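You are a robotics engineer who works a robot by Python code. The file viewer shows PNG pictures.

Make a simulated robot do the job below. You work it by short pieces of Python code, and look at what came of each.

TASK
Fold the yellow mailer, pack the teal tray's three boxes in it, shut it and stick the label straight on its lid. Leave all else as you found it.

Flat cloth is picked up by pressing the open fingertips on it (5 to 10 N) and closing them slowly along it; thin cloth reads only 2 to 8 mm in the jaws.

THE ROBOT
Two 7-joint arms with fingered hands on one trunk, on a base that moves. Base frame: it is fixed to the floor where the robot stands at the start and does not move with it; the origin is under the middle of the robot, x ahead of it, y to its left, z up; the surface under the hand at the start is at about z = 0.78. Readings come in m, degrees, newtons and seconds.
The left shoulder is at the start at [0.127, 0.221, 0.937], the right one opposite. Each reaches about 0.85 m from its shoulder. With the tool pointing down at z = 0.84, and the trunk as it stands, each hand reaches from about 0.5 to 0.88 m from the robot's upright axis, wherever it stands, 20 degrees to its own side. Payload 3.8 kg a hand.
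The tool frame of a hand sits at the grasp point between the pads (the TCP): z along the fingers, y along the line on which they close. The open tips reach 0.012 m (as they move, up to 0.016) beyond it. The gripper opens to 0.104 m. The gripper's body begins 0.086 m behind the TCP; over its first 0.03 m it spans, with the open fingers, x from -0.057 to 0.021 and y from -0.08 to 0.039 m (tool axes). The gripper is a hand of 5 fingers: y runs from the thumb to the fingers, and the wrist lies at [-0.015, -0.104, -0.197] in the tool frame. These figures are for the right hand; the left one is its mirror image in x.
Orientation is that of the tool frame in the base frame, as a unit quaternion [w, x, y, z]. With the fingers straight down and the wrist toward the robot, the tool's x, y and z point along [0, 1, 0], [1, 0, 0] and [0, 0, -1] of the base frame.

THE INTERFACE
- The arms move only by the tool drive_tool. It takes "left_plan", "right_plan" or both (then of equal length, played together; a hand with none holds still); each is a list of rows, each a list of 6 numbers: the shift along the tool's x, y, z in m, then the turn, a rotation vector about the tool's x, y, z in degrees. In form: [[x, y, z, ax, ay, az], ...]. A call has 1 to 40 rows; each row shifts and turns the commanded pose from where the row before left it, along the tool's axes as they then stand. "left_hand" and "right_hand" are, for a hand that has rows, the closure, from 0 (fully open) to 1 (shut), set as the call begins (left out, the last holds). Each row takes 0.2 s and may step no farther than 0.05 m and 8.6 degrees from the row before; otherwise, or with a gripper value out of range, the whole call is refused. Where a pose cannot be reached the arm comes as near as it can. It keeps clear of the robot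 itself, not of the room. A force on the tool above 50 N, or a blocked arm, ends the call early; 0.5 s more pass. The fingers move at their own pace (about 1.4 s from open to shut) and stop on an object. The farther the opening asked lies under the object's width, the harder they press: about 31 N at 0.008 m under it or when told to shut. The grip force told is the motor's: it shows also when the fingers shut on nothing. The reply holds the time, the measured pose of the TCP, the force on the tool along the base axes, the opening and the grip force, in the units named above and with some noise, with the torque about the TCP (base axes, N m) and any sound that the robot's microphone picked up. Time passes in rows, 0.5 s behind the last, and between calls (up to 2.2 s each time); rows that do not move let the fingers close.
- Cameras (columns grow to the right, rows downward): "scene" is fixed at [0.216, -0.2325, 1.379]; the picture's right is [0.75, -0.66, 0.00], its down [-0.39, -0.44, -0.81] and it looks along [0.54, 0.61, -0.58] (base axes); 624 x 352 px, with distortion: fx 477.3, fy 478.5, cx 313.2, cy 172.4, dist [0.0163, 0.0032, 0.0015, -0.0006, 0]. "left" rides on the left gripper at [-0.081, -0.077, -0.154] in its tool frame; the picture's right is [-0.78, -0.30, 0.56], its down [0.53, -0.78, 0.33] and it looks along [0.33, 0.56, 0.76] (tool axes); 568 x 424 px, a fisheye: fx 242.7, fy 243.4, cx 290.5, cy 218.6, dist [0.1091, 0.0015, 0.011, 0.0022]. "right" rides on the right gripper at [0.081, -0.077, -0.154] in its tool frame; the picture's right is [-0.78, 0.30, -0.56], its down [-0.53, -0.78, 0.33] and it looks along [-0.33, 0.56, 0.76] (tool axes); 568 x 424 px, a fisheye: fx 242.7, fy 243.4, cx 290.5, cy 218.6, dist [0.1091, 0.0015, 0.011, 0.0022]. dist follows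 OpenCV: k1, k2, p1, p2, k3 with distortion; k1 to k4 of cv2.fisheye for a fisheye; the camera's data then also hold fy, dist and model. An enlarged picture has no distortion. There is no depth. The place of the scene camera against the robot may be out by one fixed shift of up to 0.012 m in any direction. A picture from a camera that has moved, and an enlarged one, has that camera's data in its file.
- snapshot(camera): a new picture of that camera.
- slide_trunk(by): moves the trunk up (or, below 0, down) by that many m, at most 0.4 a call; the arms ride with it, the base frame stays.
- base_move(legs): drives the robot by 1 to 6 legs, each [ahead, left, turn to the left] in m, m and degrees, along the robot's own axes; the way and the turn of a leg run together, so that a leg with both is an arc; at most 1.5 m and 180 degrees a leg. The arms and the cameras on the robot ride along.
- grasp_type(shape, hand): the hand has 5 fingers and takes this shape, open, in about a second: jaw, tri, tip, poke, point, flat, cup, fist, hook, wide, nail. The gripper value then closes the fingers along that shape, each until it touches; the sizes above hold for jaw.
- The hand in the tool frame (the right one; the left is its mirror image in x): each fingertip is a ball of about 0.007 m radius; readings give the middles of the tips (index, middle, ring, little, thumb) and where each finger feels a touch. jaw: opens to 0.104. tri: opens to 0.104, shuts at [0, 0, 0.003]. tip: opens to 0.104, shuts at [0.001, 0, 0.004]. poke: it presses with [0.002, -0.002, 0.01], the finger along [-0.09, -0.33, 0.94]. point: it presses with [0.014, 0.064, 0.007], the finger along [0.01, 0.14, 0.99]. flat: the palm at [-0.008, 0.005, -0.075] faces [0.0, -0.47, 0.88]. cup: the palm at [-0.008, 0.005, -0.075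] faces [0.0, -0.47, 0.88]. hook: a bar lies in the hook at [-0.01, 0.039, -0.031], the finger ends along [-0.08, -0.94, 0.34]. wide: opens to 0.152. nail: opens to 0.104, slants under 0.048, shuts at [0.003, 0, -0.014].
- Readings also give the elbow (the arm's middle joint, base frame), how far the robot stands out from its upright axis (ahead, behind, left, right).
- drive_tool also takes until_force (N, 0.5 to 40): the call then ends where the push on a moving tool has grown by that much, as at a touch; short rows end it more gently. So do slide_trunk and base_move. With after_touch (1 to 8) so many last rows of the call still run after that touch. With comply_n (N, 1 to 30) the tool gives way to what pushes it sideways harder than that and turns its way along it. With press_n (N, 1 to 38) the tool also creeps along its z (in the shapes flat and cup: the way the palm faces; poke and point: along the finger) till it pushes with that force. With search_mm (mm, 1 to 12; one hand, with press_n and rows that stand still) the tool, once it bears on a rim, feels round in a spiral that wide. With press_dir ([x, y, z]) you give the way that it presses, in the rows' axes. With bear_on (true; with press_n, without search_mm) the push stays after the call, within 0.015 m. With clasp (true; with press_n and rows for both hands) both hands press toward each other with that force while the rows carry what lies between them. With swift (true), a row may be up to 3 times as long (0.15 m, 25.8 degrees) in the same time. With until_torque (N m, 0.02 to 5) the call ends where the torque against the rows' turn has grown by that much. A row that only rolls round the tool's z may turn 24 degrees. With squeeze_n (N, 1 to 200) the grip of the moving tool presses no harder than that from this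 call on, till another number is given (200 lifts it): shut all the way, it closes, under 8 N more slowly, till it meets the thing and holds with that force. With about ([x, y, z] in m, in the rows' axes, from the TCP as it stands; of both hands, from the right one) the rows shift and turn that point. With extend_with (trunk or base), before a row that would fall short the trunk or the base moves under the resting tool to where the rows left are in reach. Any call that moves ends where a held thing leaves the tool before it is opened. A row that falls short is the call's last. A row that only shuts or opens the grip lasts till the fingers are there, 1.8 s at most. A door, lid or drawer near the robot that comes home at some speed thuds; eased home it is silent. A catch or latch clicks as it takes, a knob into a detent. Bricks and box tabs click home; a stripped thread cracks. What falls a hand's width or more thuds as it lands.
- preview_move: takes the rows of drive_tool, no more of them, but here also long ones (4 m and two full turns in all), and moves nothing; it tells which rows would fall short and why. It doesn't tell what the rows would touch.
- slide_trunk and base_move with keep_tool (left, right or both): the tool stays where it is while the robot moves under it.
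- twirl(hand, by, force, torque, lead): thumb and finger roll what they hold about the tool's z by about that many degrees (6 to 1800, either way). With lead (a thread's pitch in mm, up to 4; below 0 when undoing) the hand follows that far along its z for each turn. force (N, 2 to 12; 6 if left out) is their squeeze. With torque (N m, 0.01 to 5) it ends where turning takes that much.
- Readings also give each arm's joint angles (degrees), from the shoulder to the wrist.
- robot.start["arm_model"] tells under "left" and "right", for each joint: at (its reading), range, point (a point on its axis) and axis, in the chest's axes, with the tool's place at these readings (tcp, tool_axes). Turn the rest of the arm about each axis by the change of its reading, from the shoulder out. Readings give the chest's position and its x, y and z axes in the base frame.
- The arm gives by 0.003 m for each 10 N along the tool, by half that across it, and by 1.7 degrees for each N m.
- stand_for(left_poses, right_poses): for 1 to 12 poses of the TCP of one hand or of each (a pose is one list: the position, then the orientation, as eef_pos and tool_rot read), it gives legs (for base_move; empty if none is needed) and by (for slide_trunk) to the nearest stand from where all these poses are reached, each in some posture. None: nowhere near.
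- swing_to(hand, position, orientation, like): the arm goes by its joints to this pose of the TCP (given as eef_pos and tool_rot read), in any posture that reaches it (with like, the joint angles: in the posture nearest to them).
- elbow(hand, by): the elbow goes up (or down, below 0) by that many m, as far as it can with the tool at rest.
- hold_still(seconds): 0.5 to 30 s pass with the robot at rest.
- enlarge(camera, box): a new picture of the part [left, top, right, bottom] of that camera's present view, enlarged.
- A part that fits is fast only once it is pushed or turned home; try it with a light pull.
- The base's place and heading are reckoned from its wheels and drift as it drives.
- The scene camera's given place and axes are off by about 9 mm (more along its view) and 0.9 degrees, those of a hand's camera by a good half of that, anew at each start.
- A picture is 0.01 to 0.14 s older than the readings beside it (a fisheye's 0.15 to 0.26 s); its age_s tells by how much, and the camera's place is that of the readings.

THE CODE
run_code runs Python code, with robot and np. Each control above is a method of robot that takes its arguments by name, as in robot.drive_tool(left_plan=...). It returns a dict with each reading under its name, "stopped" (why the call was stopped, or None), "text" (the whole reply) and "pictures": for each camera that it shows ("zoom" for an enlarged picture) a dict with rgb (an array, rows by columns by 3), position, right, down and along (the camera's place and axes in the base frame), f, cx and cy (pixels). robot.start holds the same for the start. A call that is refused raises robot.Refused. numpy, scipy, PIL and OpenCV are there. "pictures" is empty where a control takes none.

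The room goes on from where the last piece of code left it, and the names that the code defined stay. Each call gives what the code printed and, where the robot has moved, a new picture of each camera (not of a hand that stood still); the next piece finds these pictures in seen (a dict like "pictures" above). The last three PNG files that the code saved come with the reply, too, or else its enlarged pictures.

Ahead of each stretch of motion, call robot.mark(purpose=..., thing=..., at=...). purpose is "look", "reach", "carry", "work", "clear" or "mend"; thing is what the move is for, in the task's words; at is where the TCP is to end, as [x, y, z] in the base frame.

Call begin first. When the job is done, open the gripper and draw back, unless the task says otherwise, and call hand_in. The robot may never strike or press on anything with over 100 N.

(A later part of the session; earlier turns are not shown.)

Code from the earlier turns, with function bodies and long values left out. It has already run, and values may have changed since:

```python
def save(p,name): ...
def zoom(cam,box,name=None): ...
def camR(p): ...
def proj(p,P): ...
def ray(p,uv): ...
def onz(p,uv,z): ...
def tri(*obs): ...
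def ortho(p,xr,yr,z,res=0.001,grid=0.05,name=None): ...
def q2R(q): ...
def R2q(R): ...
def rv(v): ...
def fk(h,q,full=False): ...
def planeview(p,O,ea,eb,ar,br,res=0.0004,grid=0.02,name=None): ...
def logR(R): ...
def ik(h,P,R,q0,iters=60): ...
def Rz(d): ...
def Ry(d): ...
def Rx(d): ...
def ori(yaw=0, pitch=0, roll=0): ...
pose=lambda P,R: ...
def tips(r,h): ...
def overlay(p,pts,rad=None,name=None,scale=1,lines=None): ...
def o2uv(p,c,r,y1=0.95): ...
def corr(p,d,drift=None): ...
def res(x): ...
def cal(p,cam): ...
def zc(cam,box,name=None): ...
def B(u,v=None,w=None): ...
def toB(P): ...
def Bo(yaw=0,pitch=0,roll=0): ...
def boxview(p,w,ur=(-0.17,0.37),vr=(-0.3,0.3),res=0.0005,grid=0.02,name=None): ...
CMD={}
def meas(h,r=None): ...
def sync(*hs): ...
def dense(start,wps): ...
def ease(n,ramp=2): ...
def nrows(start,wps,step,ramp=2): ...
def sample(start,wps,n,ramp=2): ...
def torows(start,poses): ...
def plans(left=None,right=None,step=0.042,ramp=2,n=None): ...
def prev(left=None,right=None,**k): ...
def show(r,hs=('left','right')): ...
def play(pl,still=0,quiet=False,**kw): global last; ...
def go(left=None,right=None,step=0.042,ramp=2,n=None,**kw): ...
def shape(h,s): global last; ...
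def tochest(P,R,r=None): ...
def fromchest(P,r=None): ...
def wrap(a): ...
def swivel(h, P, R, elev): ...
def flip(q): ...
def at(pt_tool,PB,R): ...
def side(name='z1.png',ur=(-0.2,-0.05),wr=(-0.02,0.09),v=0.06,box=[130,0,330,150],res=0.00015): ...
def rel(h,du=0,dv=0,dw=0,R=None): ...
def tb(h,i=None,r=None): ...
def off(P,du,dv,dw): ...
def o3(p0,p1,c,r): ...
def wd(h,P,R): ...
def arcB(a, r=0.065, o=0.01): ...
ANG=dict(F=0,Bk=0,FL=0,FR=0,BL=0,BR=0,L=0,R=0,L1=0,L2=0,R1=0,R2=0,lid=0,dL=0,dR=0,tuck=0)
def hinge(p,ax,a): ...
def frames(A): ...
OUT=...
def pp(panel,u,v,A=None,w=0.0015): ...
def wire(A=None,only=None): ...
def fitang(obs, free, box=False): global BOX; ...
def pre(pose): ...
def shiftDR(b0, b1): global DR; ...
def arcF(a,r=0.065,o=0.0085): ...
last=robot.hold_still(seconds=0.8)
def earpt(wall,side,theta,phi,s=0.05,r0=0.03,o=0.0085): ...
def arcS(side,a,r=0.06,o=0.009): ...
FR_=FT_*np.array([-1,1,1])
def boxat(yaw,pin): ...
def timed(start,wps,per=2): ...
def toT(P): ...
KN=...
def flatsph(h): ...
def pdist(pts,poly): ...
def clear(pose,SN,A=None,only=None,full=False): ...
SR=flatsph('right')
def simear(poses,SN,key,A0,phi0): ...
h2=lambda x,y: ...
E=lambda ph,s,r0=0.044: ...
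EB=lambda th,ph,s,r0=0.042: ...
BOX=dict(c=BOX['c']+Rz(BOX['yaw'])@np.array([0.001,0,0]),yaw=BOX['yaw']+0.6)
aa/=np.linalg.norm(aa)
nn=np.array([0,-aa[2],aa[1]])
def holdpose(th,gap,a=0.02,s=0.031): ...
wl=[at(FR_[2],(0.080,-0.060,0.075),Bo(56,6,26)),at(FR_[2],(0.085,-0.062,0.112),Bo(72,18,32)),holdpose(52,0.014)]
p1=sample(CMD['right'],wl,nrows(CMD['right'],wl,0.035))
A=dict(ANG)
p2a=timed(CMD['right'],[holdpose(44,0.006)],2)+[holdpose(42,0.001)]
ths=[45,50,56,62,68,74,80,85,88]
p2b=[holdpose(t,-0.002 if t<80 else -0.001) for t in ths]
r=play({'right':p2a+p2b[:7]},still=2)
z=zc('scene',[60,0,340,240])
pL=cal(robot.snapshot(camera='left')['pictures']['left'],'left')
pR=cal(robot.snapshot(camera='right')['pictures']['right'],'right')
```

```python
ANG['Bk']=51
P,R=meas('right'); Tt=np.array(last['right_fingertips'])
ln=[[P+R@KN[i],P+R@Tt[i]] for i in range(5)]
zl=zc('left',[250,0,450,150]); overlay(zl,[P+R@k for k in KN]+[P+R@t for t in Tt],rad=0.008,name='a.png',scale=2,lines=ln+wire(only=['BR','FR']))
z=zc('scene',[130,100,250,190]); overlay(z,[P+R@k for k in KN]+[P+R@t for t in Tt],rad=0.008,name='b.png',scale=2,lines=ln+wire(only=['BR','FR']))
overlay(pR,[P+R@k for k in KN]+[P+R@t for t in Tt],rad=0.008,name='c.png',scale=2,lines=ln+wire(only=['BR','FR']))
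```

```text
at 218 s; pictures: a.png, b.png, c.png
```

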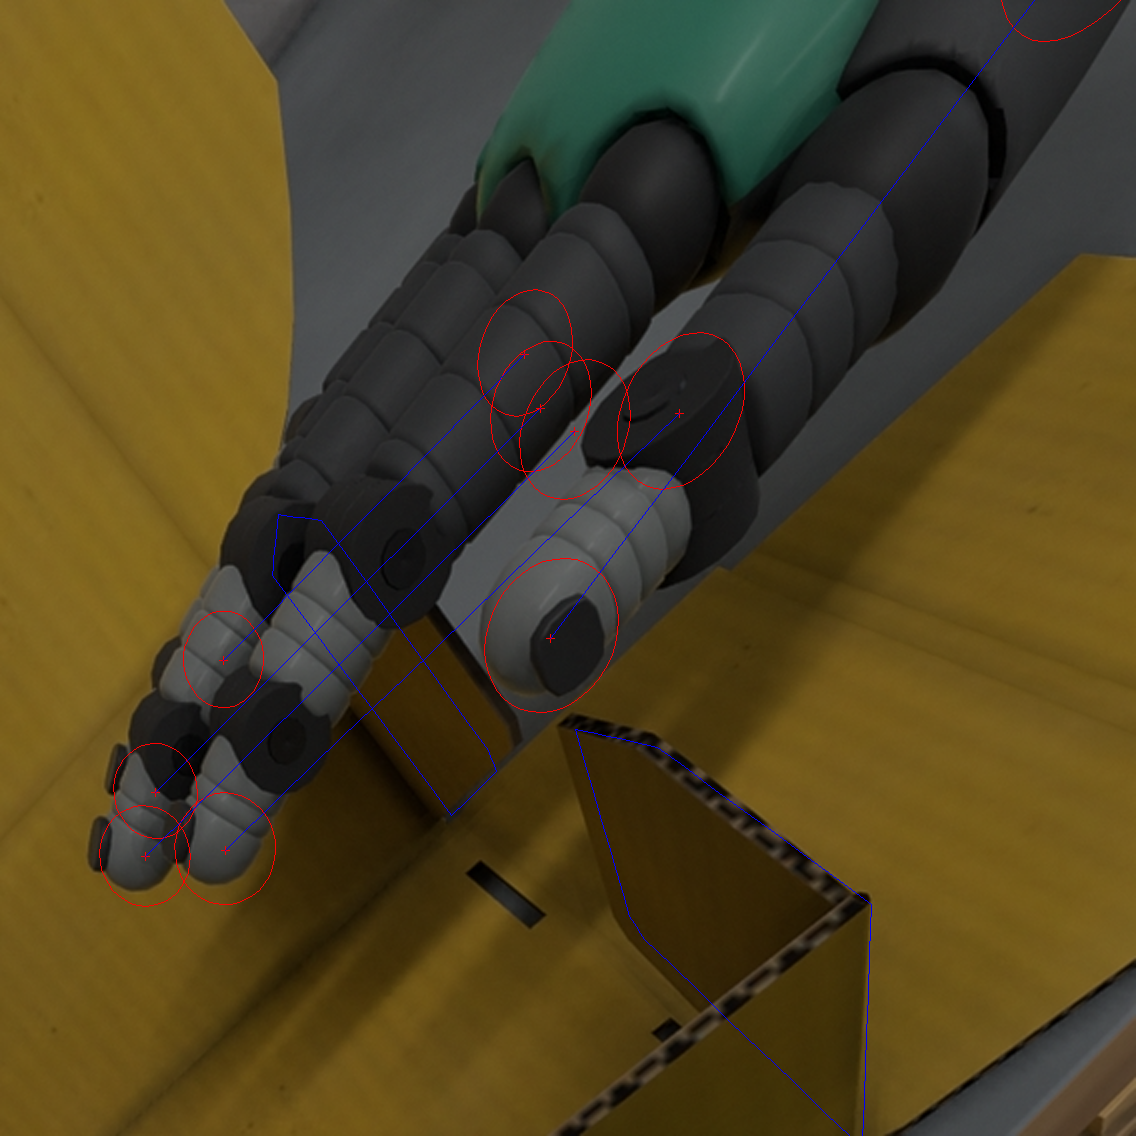

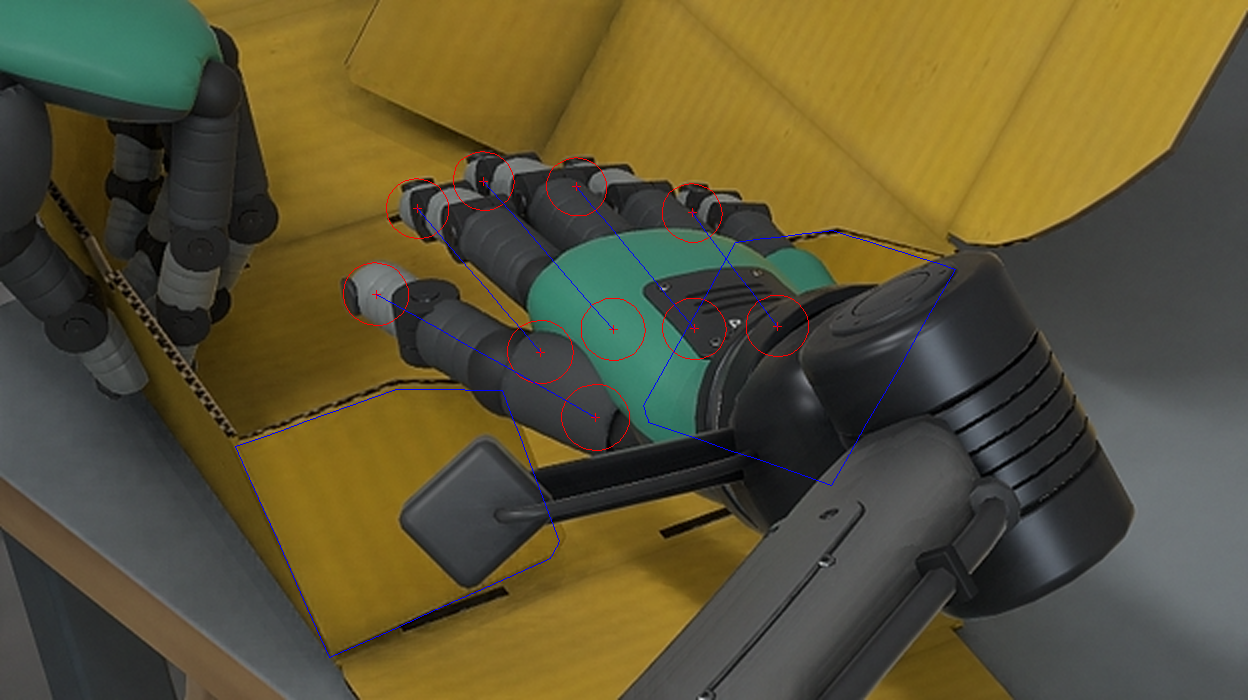

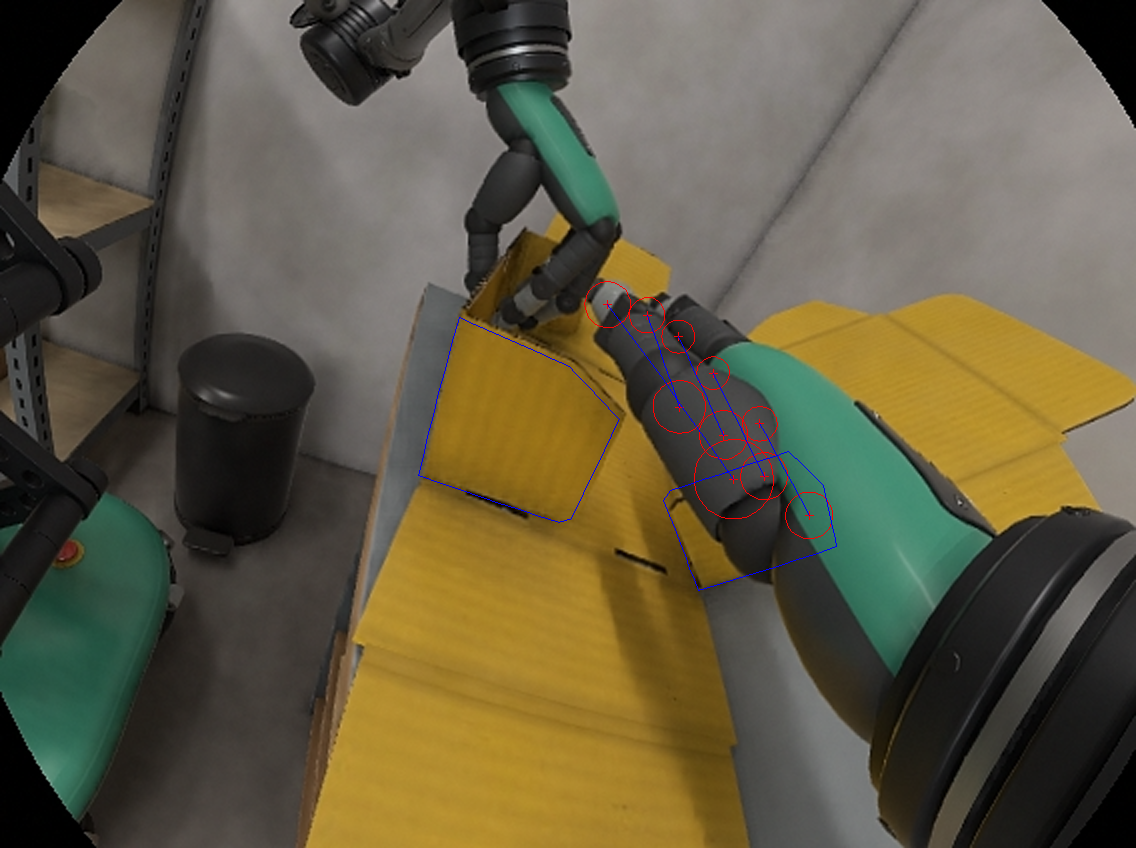

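```python
def t2(a,b):
    o1,d1=ray(zl,h2(*a)); o2,d2=ray(z,h2(*b))
    M=np.c_[d1,-d2]; t=np.linalg.lstsq(M,o2-o1,rcond=None)[0]; p1,p2=o1+t[0]*d1,o2+t[1]*d2
    X=R.T@((p1+p2)/2-P); return np.round(X,4),'a,n',round(X@aa,4),round(X@nn,4),'gap',round(np.linalg.norm(p1-p2),4)
print('I tip',t2((218,842),(418,208)))
print('I DIP',t2((272,730),(432,208)))
print('I PIP',t2((380,552),(478,228)))
print('I MCP',t2((655,185),(565,290)))
print('M DIP',t2((175,745),(500,177)))
print('M PIP',t2((270,555),(552,190)))
print('T tip',t2((545,630),(378,293)))
print('T IP',t2((672,450),(428,322)))
print('T MCP',t2((890,170),(515,365)))
```

```text
I tip (array([ 0.012 ,  0.0968, -0.0259]), 'a,n', np.float64(0.0732), np.float64(-0.0684), 'gap', np.float64(0.0013))
I DIP (array([ 0.0139,  0.0863, -0.0396]), 'a,n', np.float64(0.0575), np.float64(-0.0756), 'gap', np.float64(0.0008))
I PIP (array([ 0.011 ,  0.0665, -0.0563]), 'a,n', np.float64(0.0321), np.float64(-0.081), 'gap', np.float64(0.0008))
I MCP (array([ 0.0074,  0.0253, -0.0842]), 'a,n', np.float64(-0.0173), np.float64(-0.0862), 'gap', np.float64(0.0011))
M DIP (array([-0.0088,  0.0964, -0.0356]), 'a,n', np.float64(0.0683), np.float64(-0.0769), 'gap', np.float64(0.0013))
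M PIP (array([-0.012 ,  0.0753, -0.0564]), 'a,n', np.float64(0.0399), np.float64(-0.0852), 'gap', np.float64(0.001))
T tip (array([ 0.0392,  0.0565, -0.0479]), 'a,n', np.float64(0.0273), np.float64(-0.0689), 'gap', np.float64(0.0007))
T IP (array([ 0.0345,  0.0373, -0.0611]), 'a,n', np.float64(0.0041), np.float64(-0.0715), 'gap', np.float64(0.0015))
T MCP (array([ 0.026 ,  0.0074, -0.0803]), 'a,n', np.float64(-0.0313), np.float64(-0.0743), 'gap', np.float64(0.0004))
at 218 s; pictures: none, as the robot has not moved
```

```python
def fingerline(i):
    t=FR_[i]; a=t@aa; x0=t[0]
    if i==4: return [t,np.array([0.0345,0.0373,-0.0611]),np.array([0.026,0.0074,-0.0803]),np.array([0.018,-0.02,-0.10])],[0.008,0.0095,0.013,0.016]
    xm=[0.0074,-0.011,-0.029,-0.046][i]; k=[1,1.08,1,0.85][i]
    pts=[t]+[np.array([x0+(xm-x0)*d/0.09,0,0])+(a-d*k)*aa+n*nn for d,n in ((0.015,-0.076),(0.041,-0.083),(0.09,-0.087))]
    return pts,[0.007,0.0075,0.0088,0.0095]
def flatsph(h):
    S=[];N=[]
    for i,nm in enumerate('IMRLT'):
        pts,rs=fingerline(i)
        for j in range(3):
            for f in np.linspace(0,1,[3,5,8][j],endpoint=False):
                S.append(np.r_[pts[j]+(pts[j+1]-pts[j])*f,rs[j]+(rs[j+1]-rs[j])*f]); N.append(nm+'%.1f'%(j+f))
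    for x in (-0.042,-0.028,-0.014,0,0.008):
        for a in (-0.025,-0.04,-0.06,-0.08):
            S.append(np.r_[np.array([x,0,0])+a*aa-0.085*nn,0.016]); N.append('P')
    S=np.array(S)
    if h=='left': S[:,0]*=-1
    return S,N
SR=flatsph('right'); SL=flatsph('left')
def holdpose(th,gap,a=0.008,s=0.029):
    q=np.array([-0.051,0,0])+a*aa-0.074*nn
    return at(q,earpt('B',-1,th,90,s,0.0735+gap,0),Bo(90,28,98-th))
A=dict(ANG); A['BR']=87
print(clear(CMD['right'],SR,A))
wl=[(CMD['right'][0]+B(0.014,0.004,0.020)-B(0,0,0),Bo(90,28,22)),holdpose(58,0.012),holdpose(52,0.003)]
p1=sample(CMD['right'],wl,nrows(CMD['right'],wl,0.035))
for p in p1: print(np.round(toB(p[0]),3),wd('right',*p),clear(p,SR,A,only=['BR']),clear(p,SR,A,only=[k for k in OUT if k!='BR']))
A['Bk']=90;A['F']=88; print(clear(holdpose(90,0),SR,A,only=['BR','FR','F','lid','dR'],full=True))
r=robot.preview_move(right_plan=torows(CMD['right'],p1+[holdpose(t,0) for t in (56,62,68,74,80,85,90)])); print(r['text'])
```

```text
('BR', 3.3, 'L1.8', [140, -184, 5])
[-0.004 -0.129  0.034] 0.474 ('BR', 5.9, 'L1.8', [145, -181, 6]) ('FR', 24.6, 'T0.3', [-173, -168, 4])
[ 0.002 -0.128  0.041] 0.487 ('BR', 10.6, 'L1.8', [154, -174, 7]) ('FR', 36.8, 'T0.3', [-180, -181, 6])
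[ 0.006 -0.126  0.05 ] 0.501 ('BR', 13.8, 'L1.8', [161, -166, 8]) ('Bk', 40.0, 'L0.0', [149, -76, 50])
[ 0.006 -0.123  0.057] 0.512 ('BR', 14.1, 'L1.8', [164, -161, 11]) ('lid', 36.2, 'L0.0', [152, -73, 46])
[ 0.006 -0.12   0.063] 0.522 ('BR', 13.2, 'L2.1', [165, -157, 4]) ('lid', 32.4, 'L0.0', [151, -70, 42])
[ 0.006 -0.118  0.065] 0.533 ('BR', 9.4, 'L2.1', [162, -150, 6]) ('Bk', 26.7, 'L0.0', [147, -68, 37])
[ 0.006 -0.118  0.065] 0.541 ('BR', 5.6, 'L2.1', [159, -143, 5]) ('Bk', 21.4, 'L0.0', [143, -68, 31])
[ 0.007 -0.118  0.065] 0.546 ('BR', 3.4, 'L2.1', [157, -140, 5]) ('Bk', 18.5, 'L0.0', [141, -68, 29])
{'F': (16.5, 'T0.0', [-151, -90, 27]), 'lid': (17.3, 'L1.2', [149, -85, 28]), 'FR': (-0.8, 'T1.0', [-153, -142, -1]), 'BR': (0.8, 'L2.1', [154, -138, 5]), 'dR': (17.4, 'L2.0', [155, -103, 29])}
every row is in reach
right fingertips at the last pose, as now bent (base frame): [[0.557, 0.637, 0.856], [0.58, 0.646, 0.853], [0.601, 0.634, 0.85], [0.62, 0.605, 0.846], [0.524, 0.595, 0.861]]
at 218 s; pictures: scene
```

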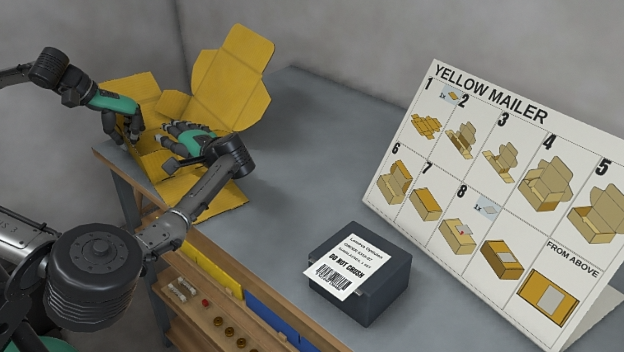

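```python
robot.mark(purpose='mend',thing='yellow mailer: top edge of the back right ear',at=[float(x) for x in wl[-1][0]])
r=play({'right':p1+[holdpose(53,-0.001),holdpose(55,-0.003)]},still=1); print(tb('right'))
```

```text
t 220.5 stopped: None
  > left_touch: [[-0.0074, -0.0039, 0.0029], [0.0097, -0.0065, 0.0017], [0.0256, -0.0082, 0.0], -, [-0.004, -0.0078, 0.001]]
  > right_touch: [-, -, -, [-0.0519, 0.04, -0.0607], -]
  > right joints allow a turn about the tool's z of: [180.0, -50.0]
  right B [ 0.0018 -0.1172  0.0608] F(B) [2.  0.7 9.4] w 0.0959 g 0.0 q [62.0, 47.5, -54.4, 72.2, 137.0, -75.9, -45.6] err [1.4 0.9 4.2] 1.2
[[ 0.0373 -0.0442  0.1199]
 [ 0.0541 -0.0333  0.1053]
 [ 0.0706 -0.0418  0.089 ]
 [ 0.0879 -0.0665  0.0767]
 [ 0.0176 -0.0902  0.1385]]
at 221 s; pictures: scene, right
```

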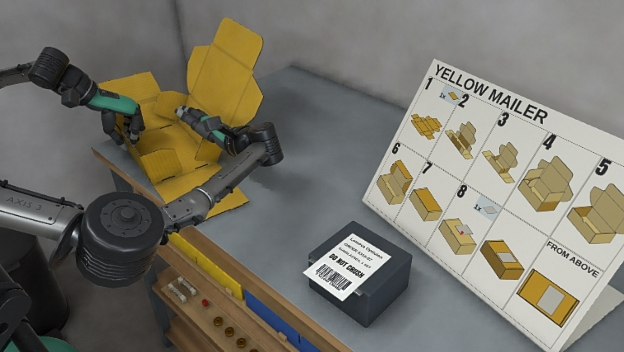

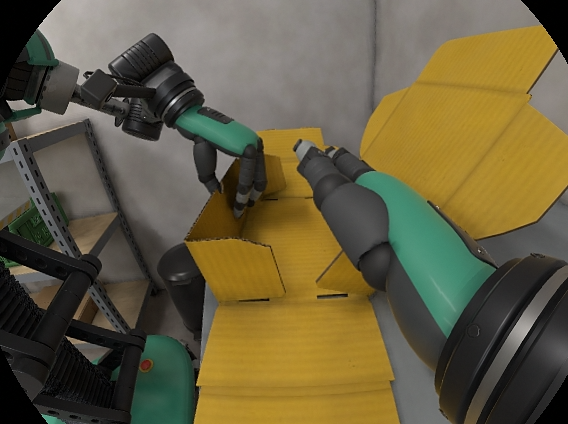

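```python
P,R=meas('right'); print('touch',toB(P+R@np.array([-0.0519,0.04,-0.0607])))
p2=[holdpose(t,g) for t,g in ((58,-0.001),(63,0.0),(68,0.0),(73,0.0),(78,0.0005),(82,0.001),(86,0.001),(89,0.001))]
robot.mark(purpose='work',thing='yellow mailer: draw the back wall upright by its ear',at=[float(x) for x in p2[-1][0]])
r=play({'right':p2},still=2); show(r,('left',)); print(tb('right'))
z=zc('scene',[60,0,340,240]); ANG['Bk']=88; overlay(z,[],name='b.png',scale=2,lines=wire())
pL=cal(robot.snapshot(camera='left')['pictures']['left'],'left'); overlay(pL,[],name='a.png',scale=2,lines=wire())
pR=cal(robot.snapshot(camera='right')['pictures']['right'],'right'); overlay(pR,[],name='c.png',scale=2,lines=wire())
```

```text
touch [ 0.0887 -0.1101  0.0801]
t 223.4 stopped: None
  > left_mean force: [-1.17, 0.28, 16.25]
  > left_touch: [[-0.0062, -0.004, 0.0036], [0.0111, -0.0059, 0.0008], [0.0257, -0.008, 0.0003], -, [-0.005, -0.0087, 0.0009]]
  > right_mean force: [1.08, -0.13, 4.86]
  > right_touch: [-, -, -, [-0.0517, 0.0332, -0.0611], [0.0334, 0.0357, -0.05]]
  > right joints allow a turn about the tool's z of: [30.0, -130.0]
  right B [-0.0174 -0.1171  0.0151] F(B) [ 1.  -0.8  5.3] w 0.0959 g 0.1 q [49.1, 59.2, -50.2, 95.6, 128.6, -53.4, -69.3] err [0.8 1.  3.7] 0.8
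t 223.4 stopped: None
  > left_mean force: [-1.17, 0.28, 16.25]
  > left_touch: [[-0.0062, -0.004, 0.0036], [0.0111, -0.0059, 0.0008], [0.0257, -0.008, 0.0003], -, [-0.005, -0.0087, 0.0009]]
  > right_mean force: [1.08, -0.13, 4.86]
  > right_touch: [-, -, -, [-0.0517, 0.0332, -0.0611], [0.0334, 0.0357, -0.05]]
  > right joints allow a turn about the tool's z of: [30.0, -130.0]
  left B [-0.0687  0.0276  0.0325] F(B) [-2.4  0.1 16.6] w 0.0004 g 28.5 q [60.8, 32.7, -62.4, 120.1, 30.7, -85.0, 51.6] err [ 2.1 -0.6 -2.5] 0.5
[[-0.0203 -0.0438  0.0838]
 [ 0.0017 -0.033   0.0808]
 [ 0.0244 -0.0415  0.0763]
 [ 0.0461 -0.0668  0.0712]
 [-0.0484 -0.0895  0.0881]]
at 224 s; pictures: scene, right, b.png, a.png, c.png
```

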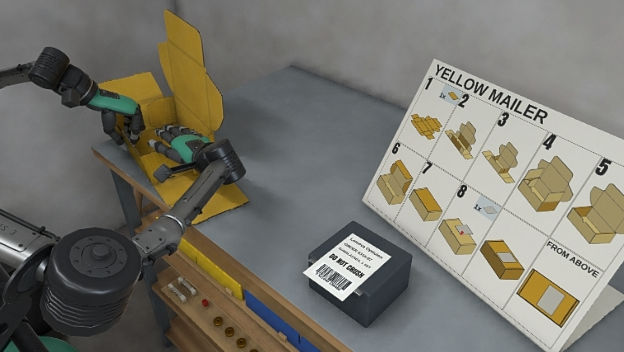

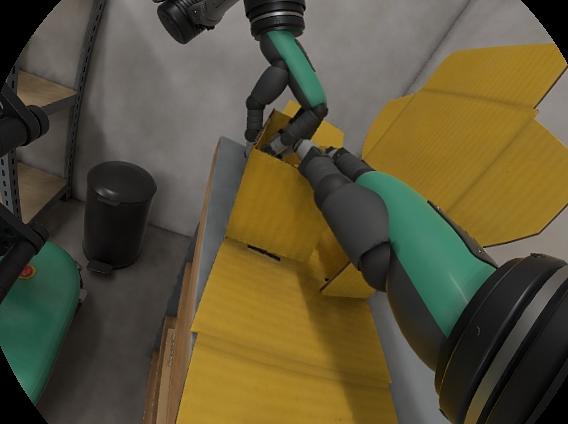

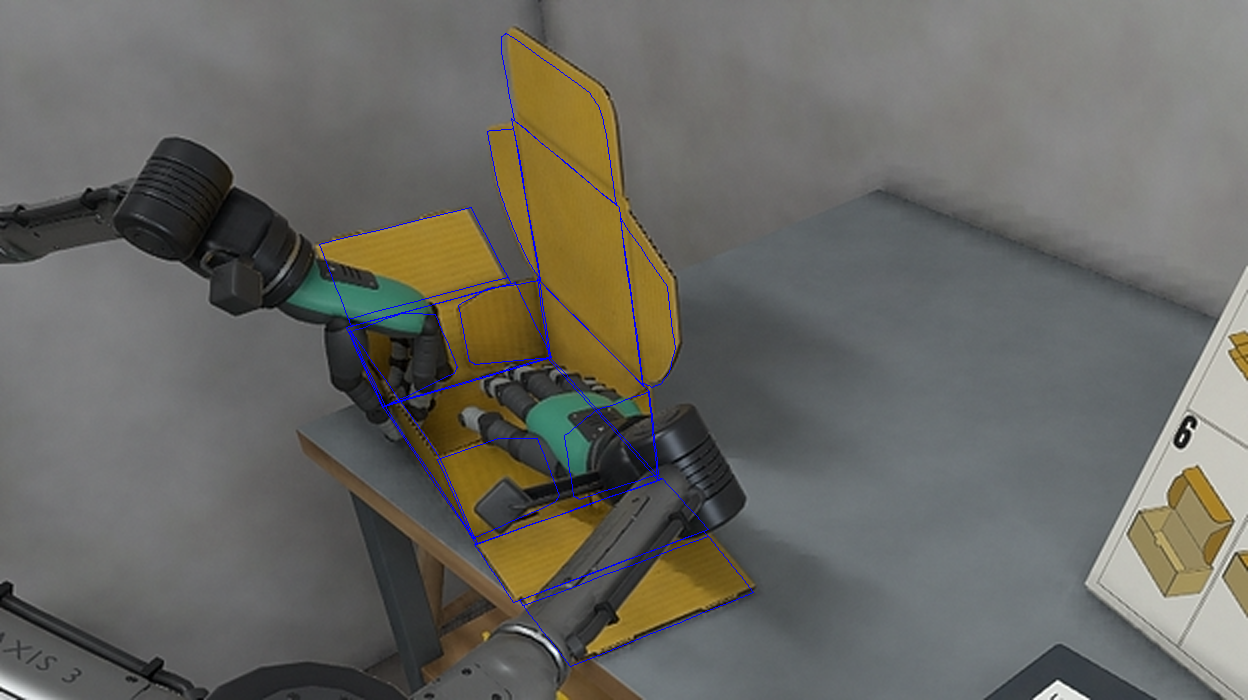

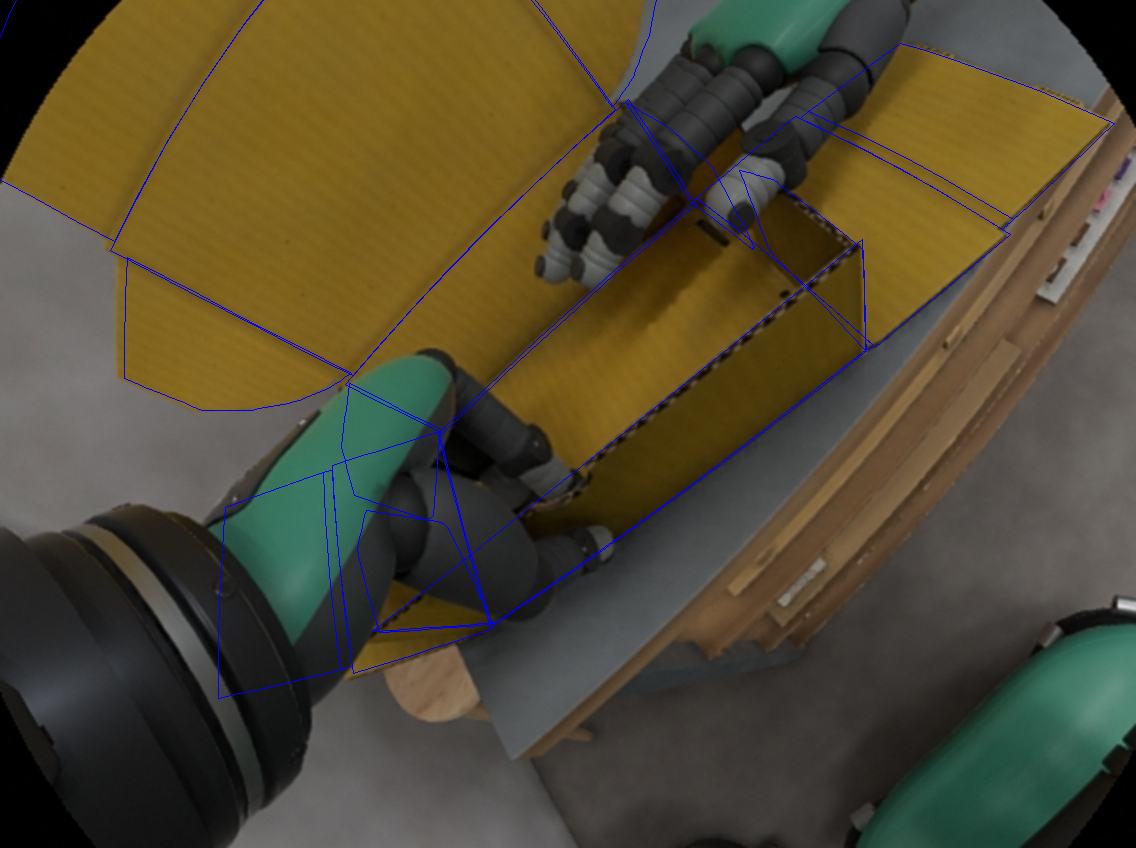

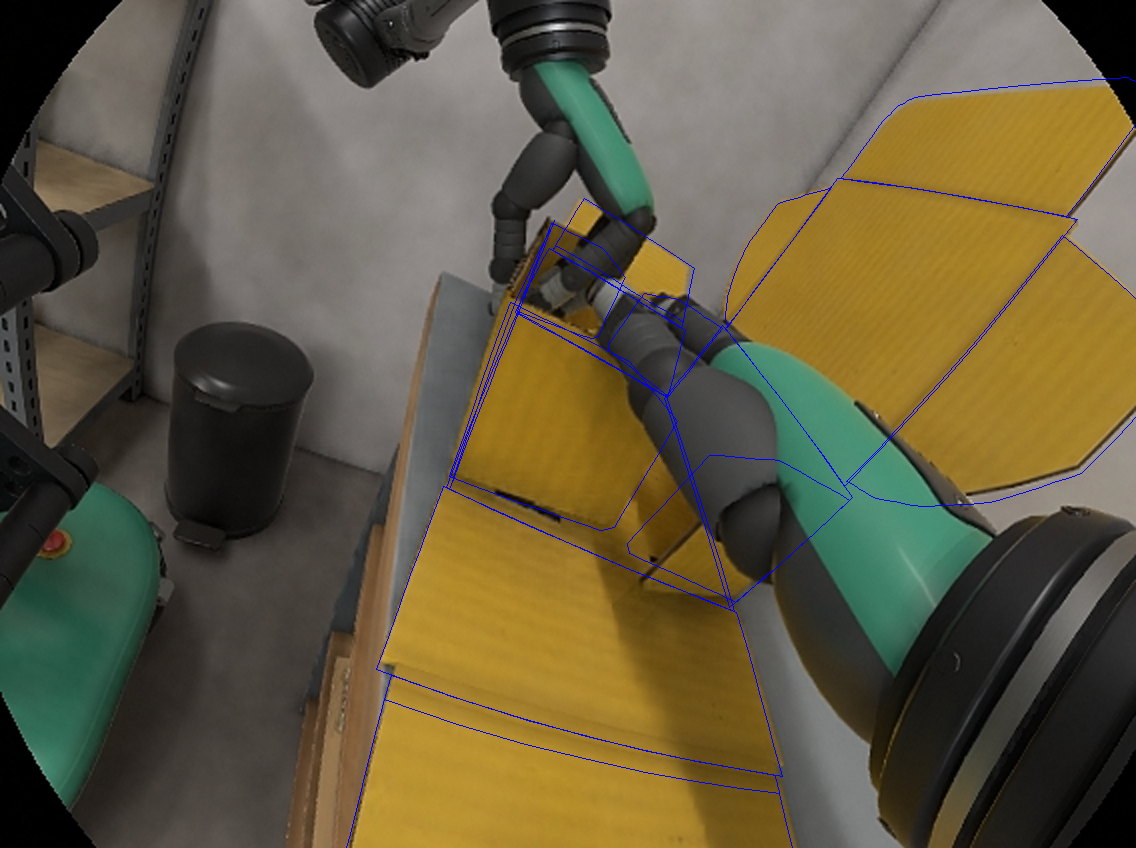

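```python
robot.mark(purpose='work',thing='yellow mailer: hold both walls upright by the right ears',at=[float(x) for x in CMD['right'][0]])
r=go(right=[rel('right',0,0.006,0)],n=3,still=2,press_n=9,bear_on=True); show(r,('left',)); print(tb('right'))
JL=np.array([[-0.006,0.059,0.003],[0.011,0.059,0.004],[0.028,0.06,0],[0.043,0.057,-0.019],[0,-0.06,0.002]])
def jawsph(h,op=1.0):
    S=[];N=[]
    MC=np.array([[0.0074,0.0253,-0.0842],[-0.011,0.03,-0.084],[-0.029,0.025,-0.085],[-0.046,0.012,-0.090]])
    for i,nm in enumerate('IMRL'):
        t=JL[i]*np.array([-1,1,1]); t=t.copy(); t[1]=0.007+(t[1]-0.007)*op
        pts=[t,t+np.array([0,0.006+0.004*(1-op),-0.017]),t+np.array([0,0.002+0.02*(1-op),-0.043]),MC[i]]; rs=[0.007,0.0078,0.009,0.0095]
        for j in range(3):
            for f in np.linspace(0,1,[3,5,8][j],endpoint=False):
                S.append(np.r_[pts[j]+(pts[j+1]-pts[j])*f,rs[j]+(rs[j+1]-rs[j])*f]); N.append(nm+'%.1f'%(j+f))
    t=np.array([0,-0.008-0.052*op,0.002]); pts=[t,t+np.array([0,-0.001-0.010*(1-op),-0.024]),np.array([0.002,-0.034-0.012*op,-0.058]),np.array([0.004,-0.03,-0.10])]; rs=[0.008,0.0095,0.013,0.016]
    for j in range(3):
        for f in np.linspace(0,1,5,endpoint=False):
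            S.append(np.r_[pts[j]+(pts[j+1]-pts[j])*f,rs[j]+(rs[j+1]-rs[j])*f]); N.append('T%.1f'%(j+f))
    for x in (-0.042,-0.028,-0.014,0,0.008):
        for a in (-0.025,-0.04,-0.06,-0.08):
            S.append(np.r_[np.array([x,0,0])+a*aa-0.085*nn,0.016]); N.append('P')
    S=np.array(S)
    if h=='left': S[:,0]*=-1
    return S,N
SJL=jawsph('left')
ANG.update(Bk=87.5,F=84,BL=75,L=33)
def edgept(al,do=0.014,dz=-0.018):
    a=np.radians(al); return (0.003,0.113+0.161*np.cos(a)+do,0.0015+0.161*np.sin(a)+dz)
sync('left')
wl=[rel('left',0,0,0.035),(B(-0.065,0.05,0.125),Bo(-12)),(B(-0.045,0.20,0.14),Bo(-55)),(B(-0.015,0.315,0.125),Bo(-82)),at(JL[1],edgept(33,0.024,-0.020),Bo(-88))]
pl=plans(left=wl)
for p in pl['left']: print(np.round(toB(p[0]),3),wd('left',*p),clear(p,SJL))
r=robot.preview_move(left_plan=torows(CMD['left'],pl['left'])); print(r['text'])
```

```text
t 225.1 stopped: None
  > left_mean force: [1.26, 0.83, 16.69]
  > left_touch: [[-0.0059, -0.004, 0.0026], [0.0112, -0.0058, 0.0011], [0.0267, -0.0075, 0.0], -, [-0.0047, -0.0068, 0.0014]]
  > right_mean force: [0.46, -0.16, 8.76]
  > right_touch: [-, -, -, [-0.0518, 0.0345, -0.0653], [0.0316, 0.0361, -0.0535]]
  > right joints allow a turn about the tool's z of: [30.0, -130.0]
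  right B [-0.0203 -0.1092  0.0125] F(B) [-0.3  0.1  9.4] w 0.0959 g 0.0 q [49.2, 58.2, -50.4, 95.3, 128.0, -53.0, -69.0] err [0. 0. 0.] 0.0
t 225.1 stopped: None
  > left_mean force: [1.26, 0.83, 16.69]
  > left_touch: [[-0.0059, -0.004, 0.0026], [0.0112, -0.0058, 0.0011], [0.0267, -0.0075, 0.0], -, [-0.0047, -0.0068, 0.0014]]
  > right_mean force: [0.46, -0.16, 8.76]
  > right_touch: [-, -, -, [-0.0518, 0.0345, -0.0653], [0.0316, 0.0361, -0.0535]]
  > right joints allow a turn about the tool's z of: [30.0, -130.0]
  left B [-0.0686  0.0277  0.0326] F(B) [ 2.   0.6 16.3] w 0.0 g 28.0 q [60.8, 32.7, -62.4, 120.1, 30.6, -85.0, 51.6] err [ 2.2 -0.5 -2.4] 0.6
[[-0.0232 -0.0364  0.0816]
 [-0.0012 -0.0255  0.0787]
 [ 0.0216 -0.034   0.0742]
 [ 0.043  -0.059   0.0734]
 [-0.0512 -0.082   0.0857]]
[-0.069  0.028  0.046] 0.361 ('F', 28.6, 'T1.8', [-171, 31, -35])
[-0.069  0.028  0.072] 0.357 ('F', 39.0, 'T0.4', [-155, 34, -47])
[-0.067  0.039  0.111] 0.356 ('F', 45.9, 'T0.0', [-183, 49, -41])
[-0.064  0.059  0.128] 0.36 ('F', 54.2, 'T0.0', [-200, 76, -35])
[-0.061  0.08   0.132] 0.367 ('lid', 53.7, 'L1.0', [237, 96, 64])
[-0.058  0.103  0.135] 0.378 ('dL', 49.6, 'L1.0', [240, 111, 60])
[-0.056  0.128  0.138] 0.394 ('dL', 46.2, 'L1.0', [243, 126, 57])
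[-0.052  0.154  0.139] 0.414 ('dL', 43.5, 'L1.0', [244, 144, 54])
[-0.048  0.181  0.14 ] 0.437 ('dL', 41.2, 'L1.0', [245, 161, 52])
[-0.043  0.209  0.14 ] 0.463 ('dL', 40.1, 'L1.0', [245, 180, 50])
[-0.036  0.241  0.138] 0.496 ('dL', 46.9, 'L1.0', [244, 204, 46])
[-0.027  0.275  0.135] 0.531 ('L2', 40.5, 'M0.0', [3, 275, 50])
[-0.019  0.303  0.129] 0.563 ('L2', 28.5, 'M0.0', [5, 294, 32])
[-0.013  0.322  0.112] 0.587 ('L2', 18.4, 'I0.0', [-13, 297, 10])
[-0.011  0.328  0.086] 0.596 ('L2', 11.2, 'I0.7', [-13, 291, -3])
[-0.01   0.331  0.073] 0.6 ('L2', 9.6, 'I1.0', [-14, 288, -10])
every row is in reach
left fingertips at the last pose, as now bent (base frame): [[0.61, 1.009, 0.844], [0.626, 1.008, 0.846], [0.642, 1.008, 0.848], [0.658, 1.003, 0.858], [0.612, 1.02, 0.845]]
at 225 s; pictures: scene, right
```

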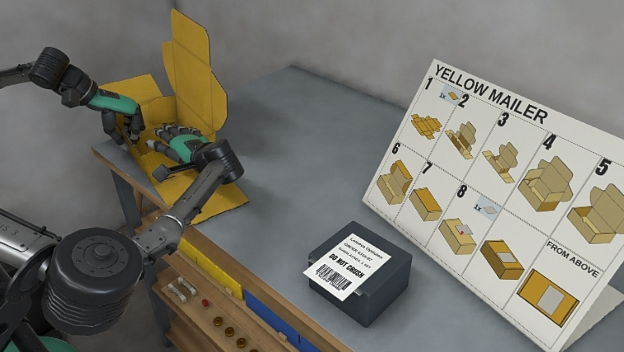

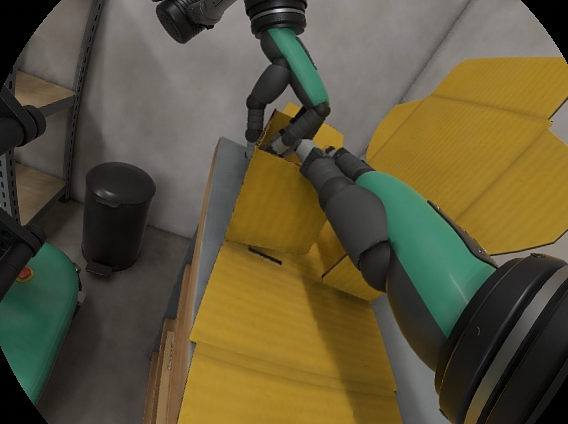

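```python
robot.mark(purpose='reach',thing='yellow mailer: left side panel',at=[float(x) for x in wl[-1][0]])
p0=[rel('left',0,0,0.002),rel('left',0,0,0.004)]
r=play({'left':p0+pl['left'][:14]},left_hand=0.0); show(r,('right',)); print(tb('left'),tb('right'))
z=zc('scene',[60,0,340,240]); overlay(z,[],name='b.png',scale=2,lines=wire())
pL=cal(robot.snapshot(camera='left')['pictures']['left'],'left'); overlay(pL,[],name='a.png',scale=2,lines=wire())
pR=cal(robot.snapshot(camera='right')['pictures']['right'],'right'); overlay(pR,[],name='c.png',scale=2,lines=wire())
```

```text
t 229.7 stopped: None
  > right_touch: [-, -, -, [-0.0504, 0.035, -0.0654], [0.0315, 0.0368, -0.0522]]
  > left joints allow a turn about the tool's z of: [20.0, -250.0]
  left B [-0.0153  0.3234  0.1032] F(B) [-0.2  0.4 -0.6] w 0.1022 g 0.1 q [81.3, 36.8, -42.6, 51.7, 92.5, -104.3, -84.7] err [-2.5  1.  -8.8] 0.4
t 229.7 stopped: None
  > right_touch: [-, -, -, [-0.0504, 0.035, -0.0654], [0.0315, 0.0368, -0.0522]]
  > left joints allow a turn about the tool's z of: [20.0, -250.0]
  right B [-0.0186 -0.1105  0.0125] F(B) [0.4 0.4 9.9] w 0.0959 g 0.1 q [49.1, 58.3, -50.3, 95.5, 127.9, -52.8, -69.1] err [ 1.7 -1.3  0. ] 0.3
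[[-0.0148  0.265   0.1004]
 [ 0.0016  0.2662  0.1001]
 [ 0.0174  0.2661  0.1024]
 [ 0.0317  0.2744  0.1209]
 [-0.0222  0.3815  0.102 ]] [[-0.0219 -0.0375  0.0815]
 [ 0.0001 -0.0267  0.0787]
 [ 0.0229 -0.0351  0.0742]
 [ 0.0449 -0.0614  0.0715]
 [-0.0483 -0.0834  0.0859]]
at 230 s; pictures: scene, left, b.png, a.png, c.png
```

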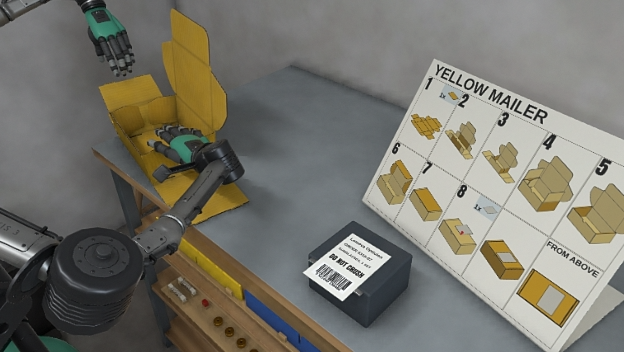

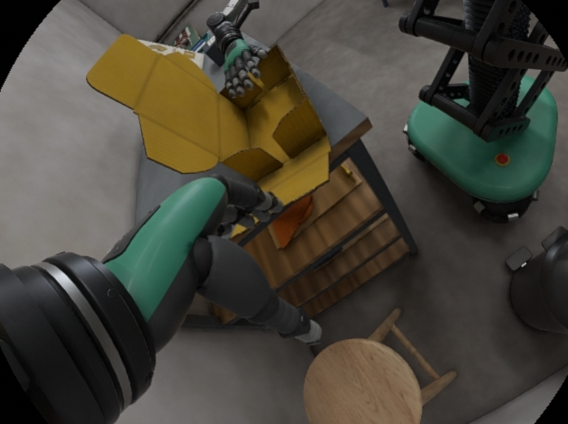

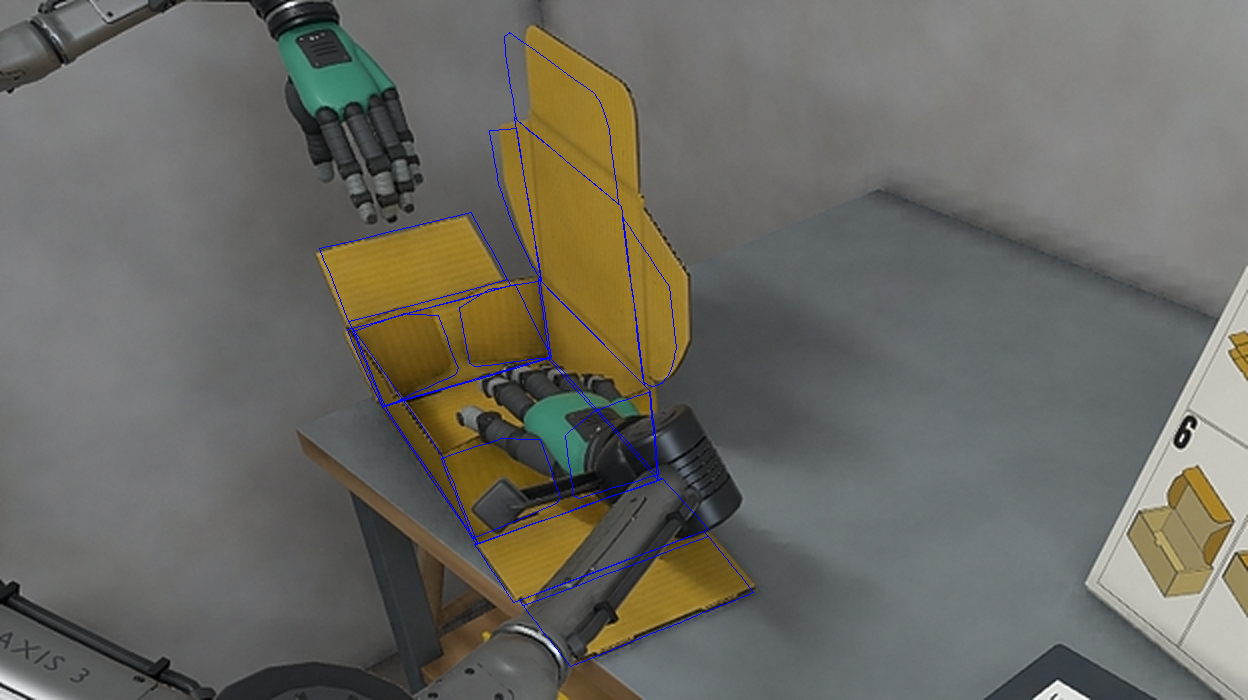

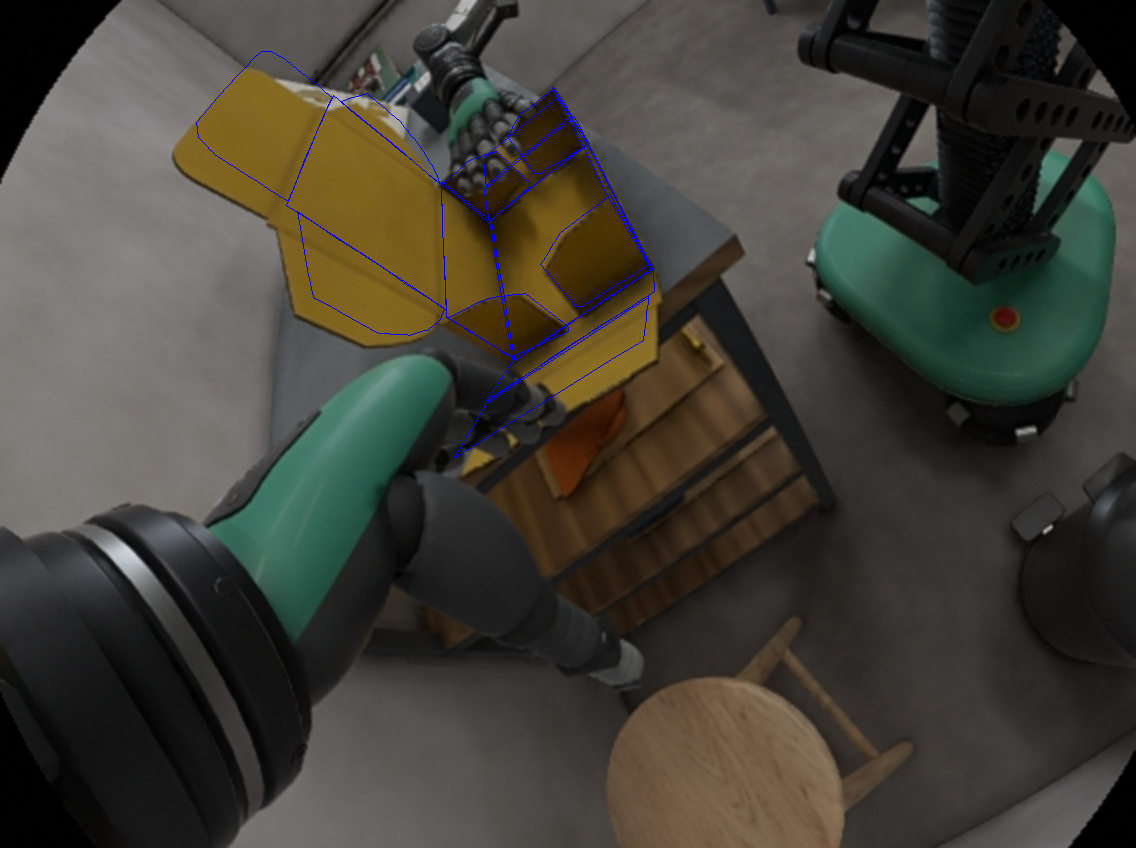

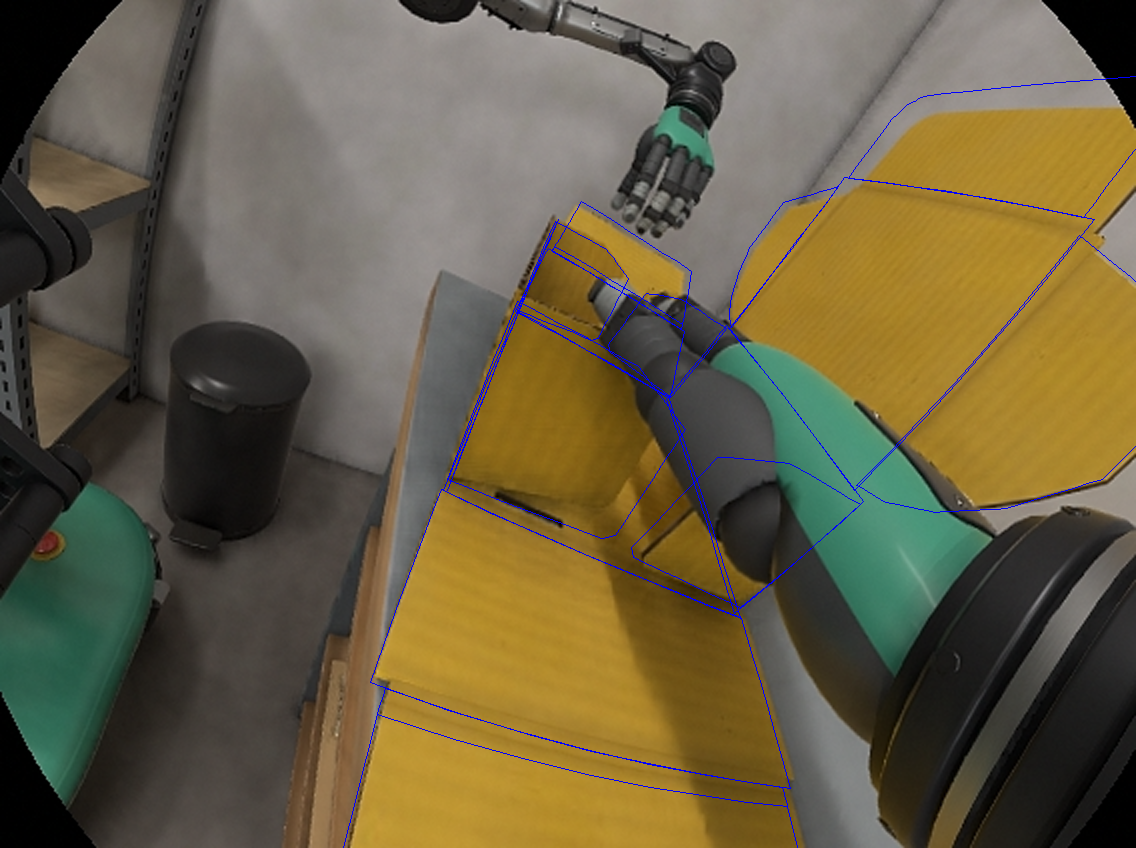

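```python
sync('left'); ANG.update(Bk=84,F=82,L=31,FR=102,BR=82,FL=88,BL=78)
BOX=dict(c=BOX['c']+Rz(BOX['yaw'])@np.array([-0.0005,0,0]),yaw=BOX['yaw']+0.4)
def rollpt(be,r=0.058,o=0.0085,al=90,side=1,u=0.003):
    A=dict(ANG); k='L' if side>0 else 'R'; A.update({k:al,k+'1':be/2,k+'2':be/2})
    return pp(k+'2',u,side*(0.198+r),A,0.0015-o)
w1=[at(JL[1],edgept(31,0.018,-0.018),Bo(-88))]+[at(JL[1],edgept(a),Bo(-88,p)) for a,p in ((40,0),(52,2),(65,4),(78,6),(90,6))]
w2=[at(JL[1],rollpt(b),Bo(-89,p)) for b,p in ((22,6),(45,6),(68,5),(90,4),(112,2),(135,0))]
p1=timed(CMD['left'],w1,2); p2=timed(w1[-1],w2,2)
for w,a in zip(w1,(31,40,52,65,78,90)):
    A=dict(ANG,L=a); print(np.round(toB(w[0]),3),wd('left',*w),clear(w,SJL,A,only=['L2']),clear(w,SJL,A,only=[k for k in OUT if k!='L2']))
for w,b in zip(w2,(22,45,68,90,112,135)):
    A=dict(ANG,L=90,L1=b/2,L2=b/2); print(np.round(toB(w[0]),3),wd('left',*w),clear(w,SJL,A,only=['L2']),clear(w,SJL,A,only=[k for k in OUT if k!='L2']))
r=robot.preview_move(left_plan=torows(CMD['left'],p1+p2)); print(r['text'])
```

```text
[-0.01   0.328  0.07 ] 0.595 ('L2', 3.8, 'I1.0', [-14, 284, -4]) ('L1', 77.7, 'I0.3', [-14, 281, -16])
[-0.01   0.309  0.091] 0.585 ('L2', -0.4, 'I1.0', [-14, 280, -3]) ('L1', 71.0, 'I0.0', [-14, 273, -20])
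[-0.01   0.285  0.112] 0.577 ('L2', -0.1, 'I1.0', [-14, 279, -5]) ('dL', 64.6, 'L1.0', [217, 225, 49])
[-0.01   0.254  0.129] 0.567 ('L2', 0.2, 'I1.0', [-14, 278, -6]) ('dL', 47.2, 'L1.0', [236, 196, 52])
[-0.01   0.219  0.139] 0.556 ('L2', 0.5, 'I1.0', [-14, 276, -8]) ('dL', 41.8, 'L0.0', [230, 167, 52])
[-0.01   0.186  0.142] 0.544 ('L2', 0.2, 'I1.0', [-14, 275, -8]) ('dL', 42.7, 'L0.0', [234, 133, 53])
[-0.009  0.157  0.141] 0.539 ('L2', 0.0, 'M0.0', [3, 256, -7]) ('lid', 43.0, 'L0.0', [233, 103, 53])
[-0.009  0.134  0.131] 0.533 ('L2', 0.0, 'M0.0', [3, 256, -7]) ('dL', 41.2, 'P', [285, 127, 59])
[-0.009  0.117  0.114] 0.529 ('L2', -0.0, 'M0.0', [3, 256, -7]) ('dL', 38.5, 'P', [268, 109, 58])
[-0.009  0.109  0.093] 0.527 ('L2', -0.0, 'M0.0', [3, 256, -7]) ('lid', 37.0, 'P', [247, 98, 56])
[-0.009  0.109  0.072] 0.528 ('L2', 0.0, 'M0.0', [3, 256, -7]) ('lid', 35.2, 'P', [225, 95, 54])
[-0.009  0.118  0.051] 0.53 ('L2', 0.0, 'M0.0', [3, 256, -7]) ('lid', 33.4, 'P', [204, 101, 52])
every row is in reach
left fingertips at the last pose, as now bent (base frame): [[0.577, 0.739, 0.83], [0.594, 0.736, 0.829], [0.61, 0.734, 0.833], [0.626, 0.738, 0.851], [0.596, 0.855, 0.831]]
at 230 s; pictures: scene
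```

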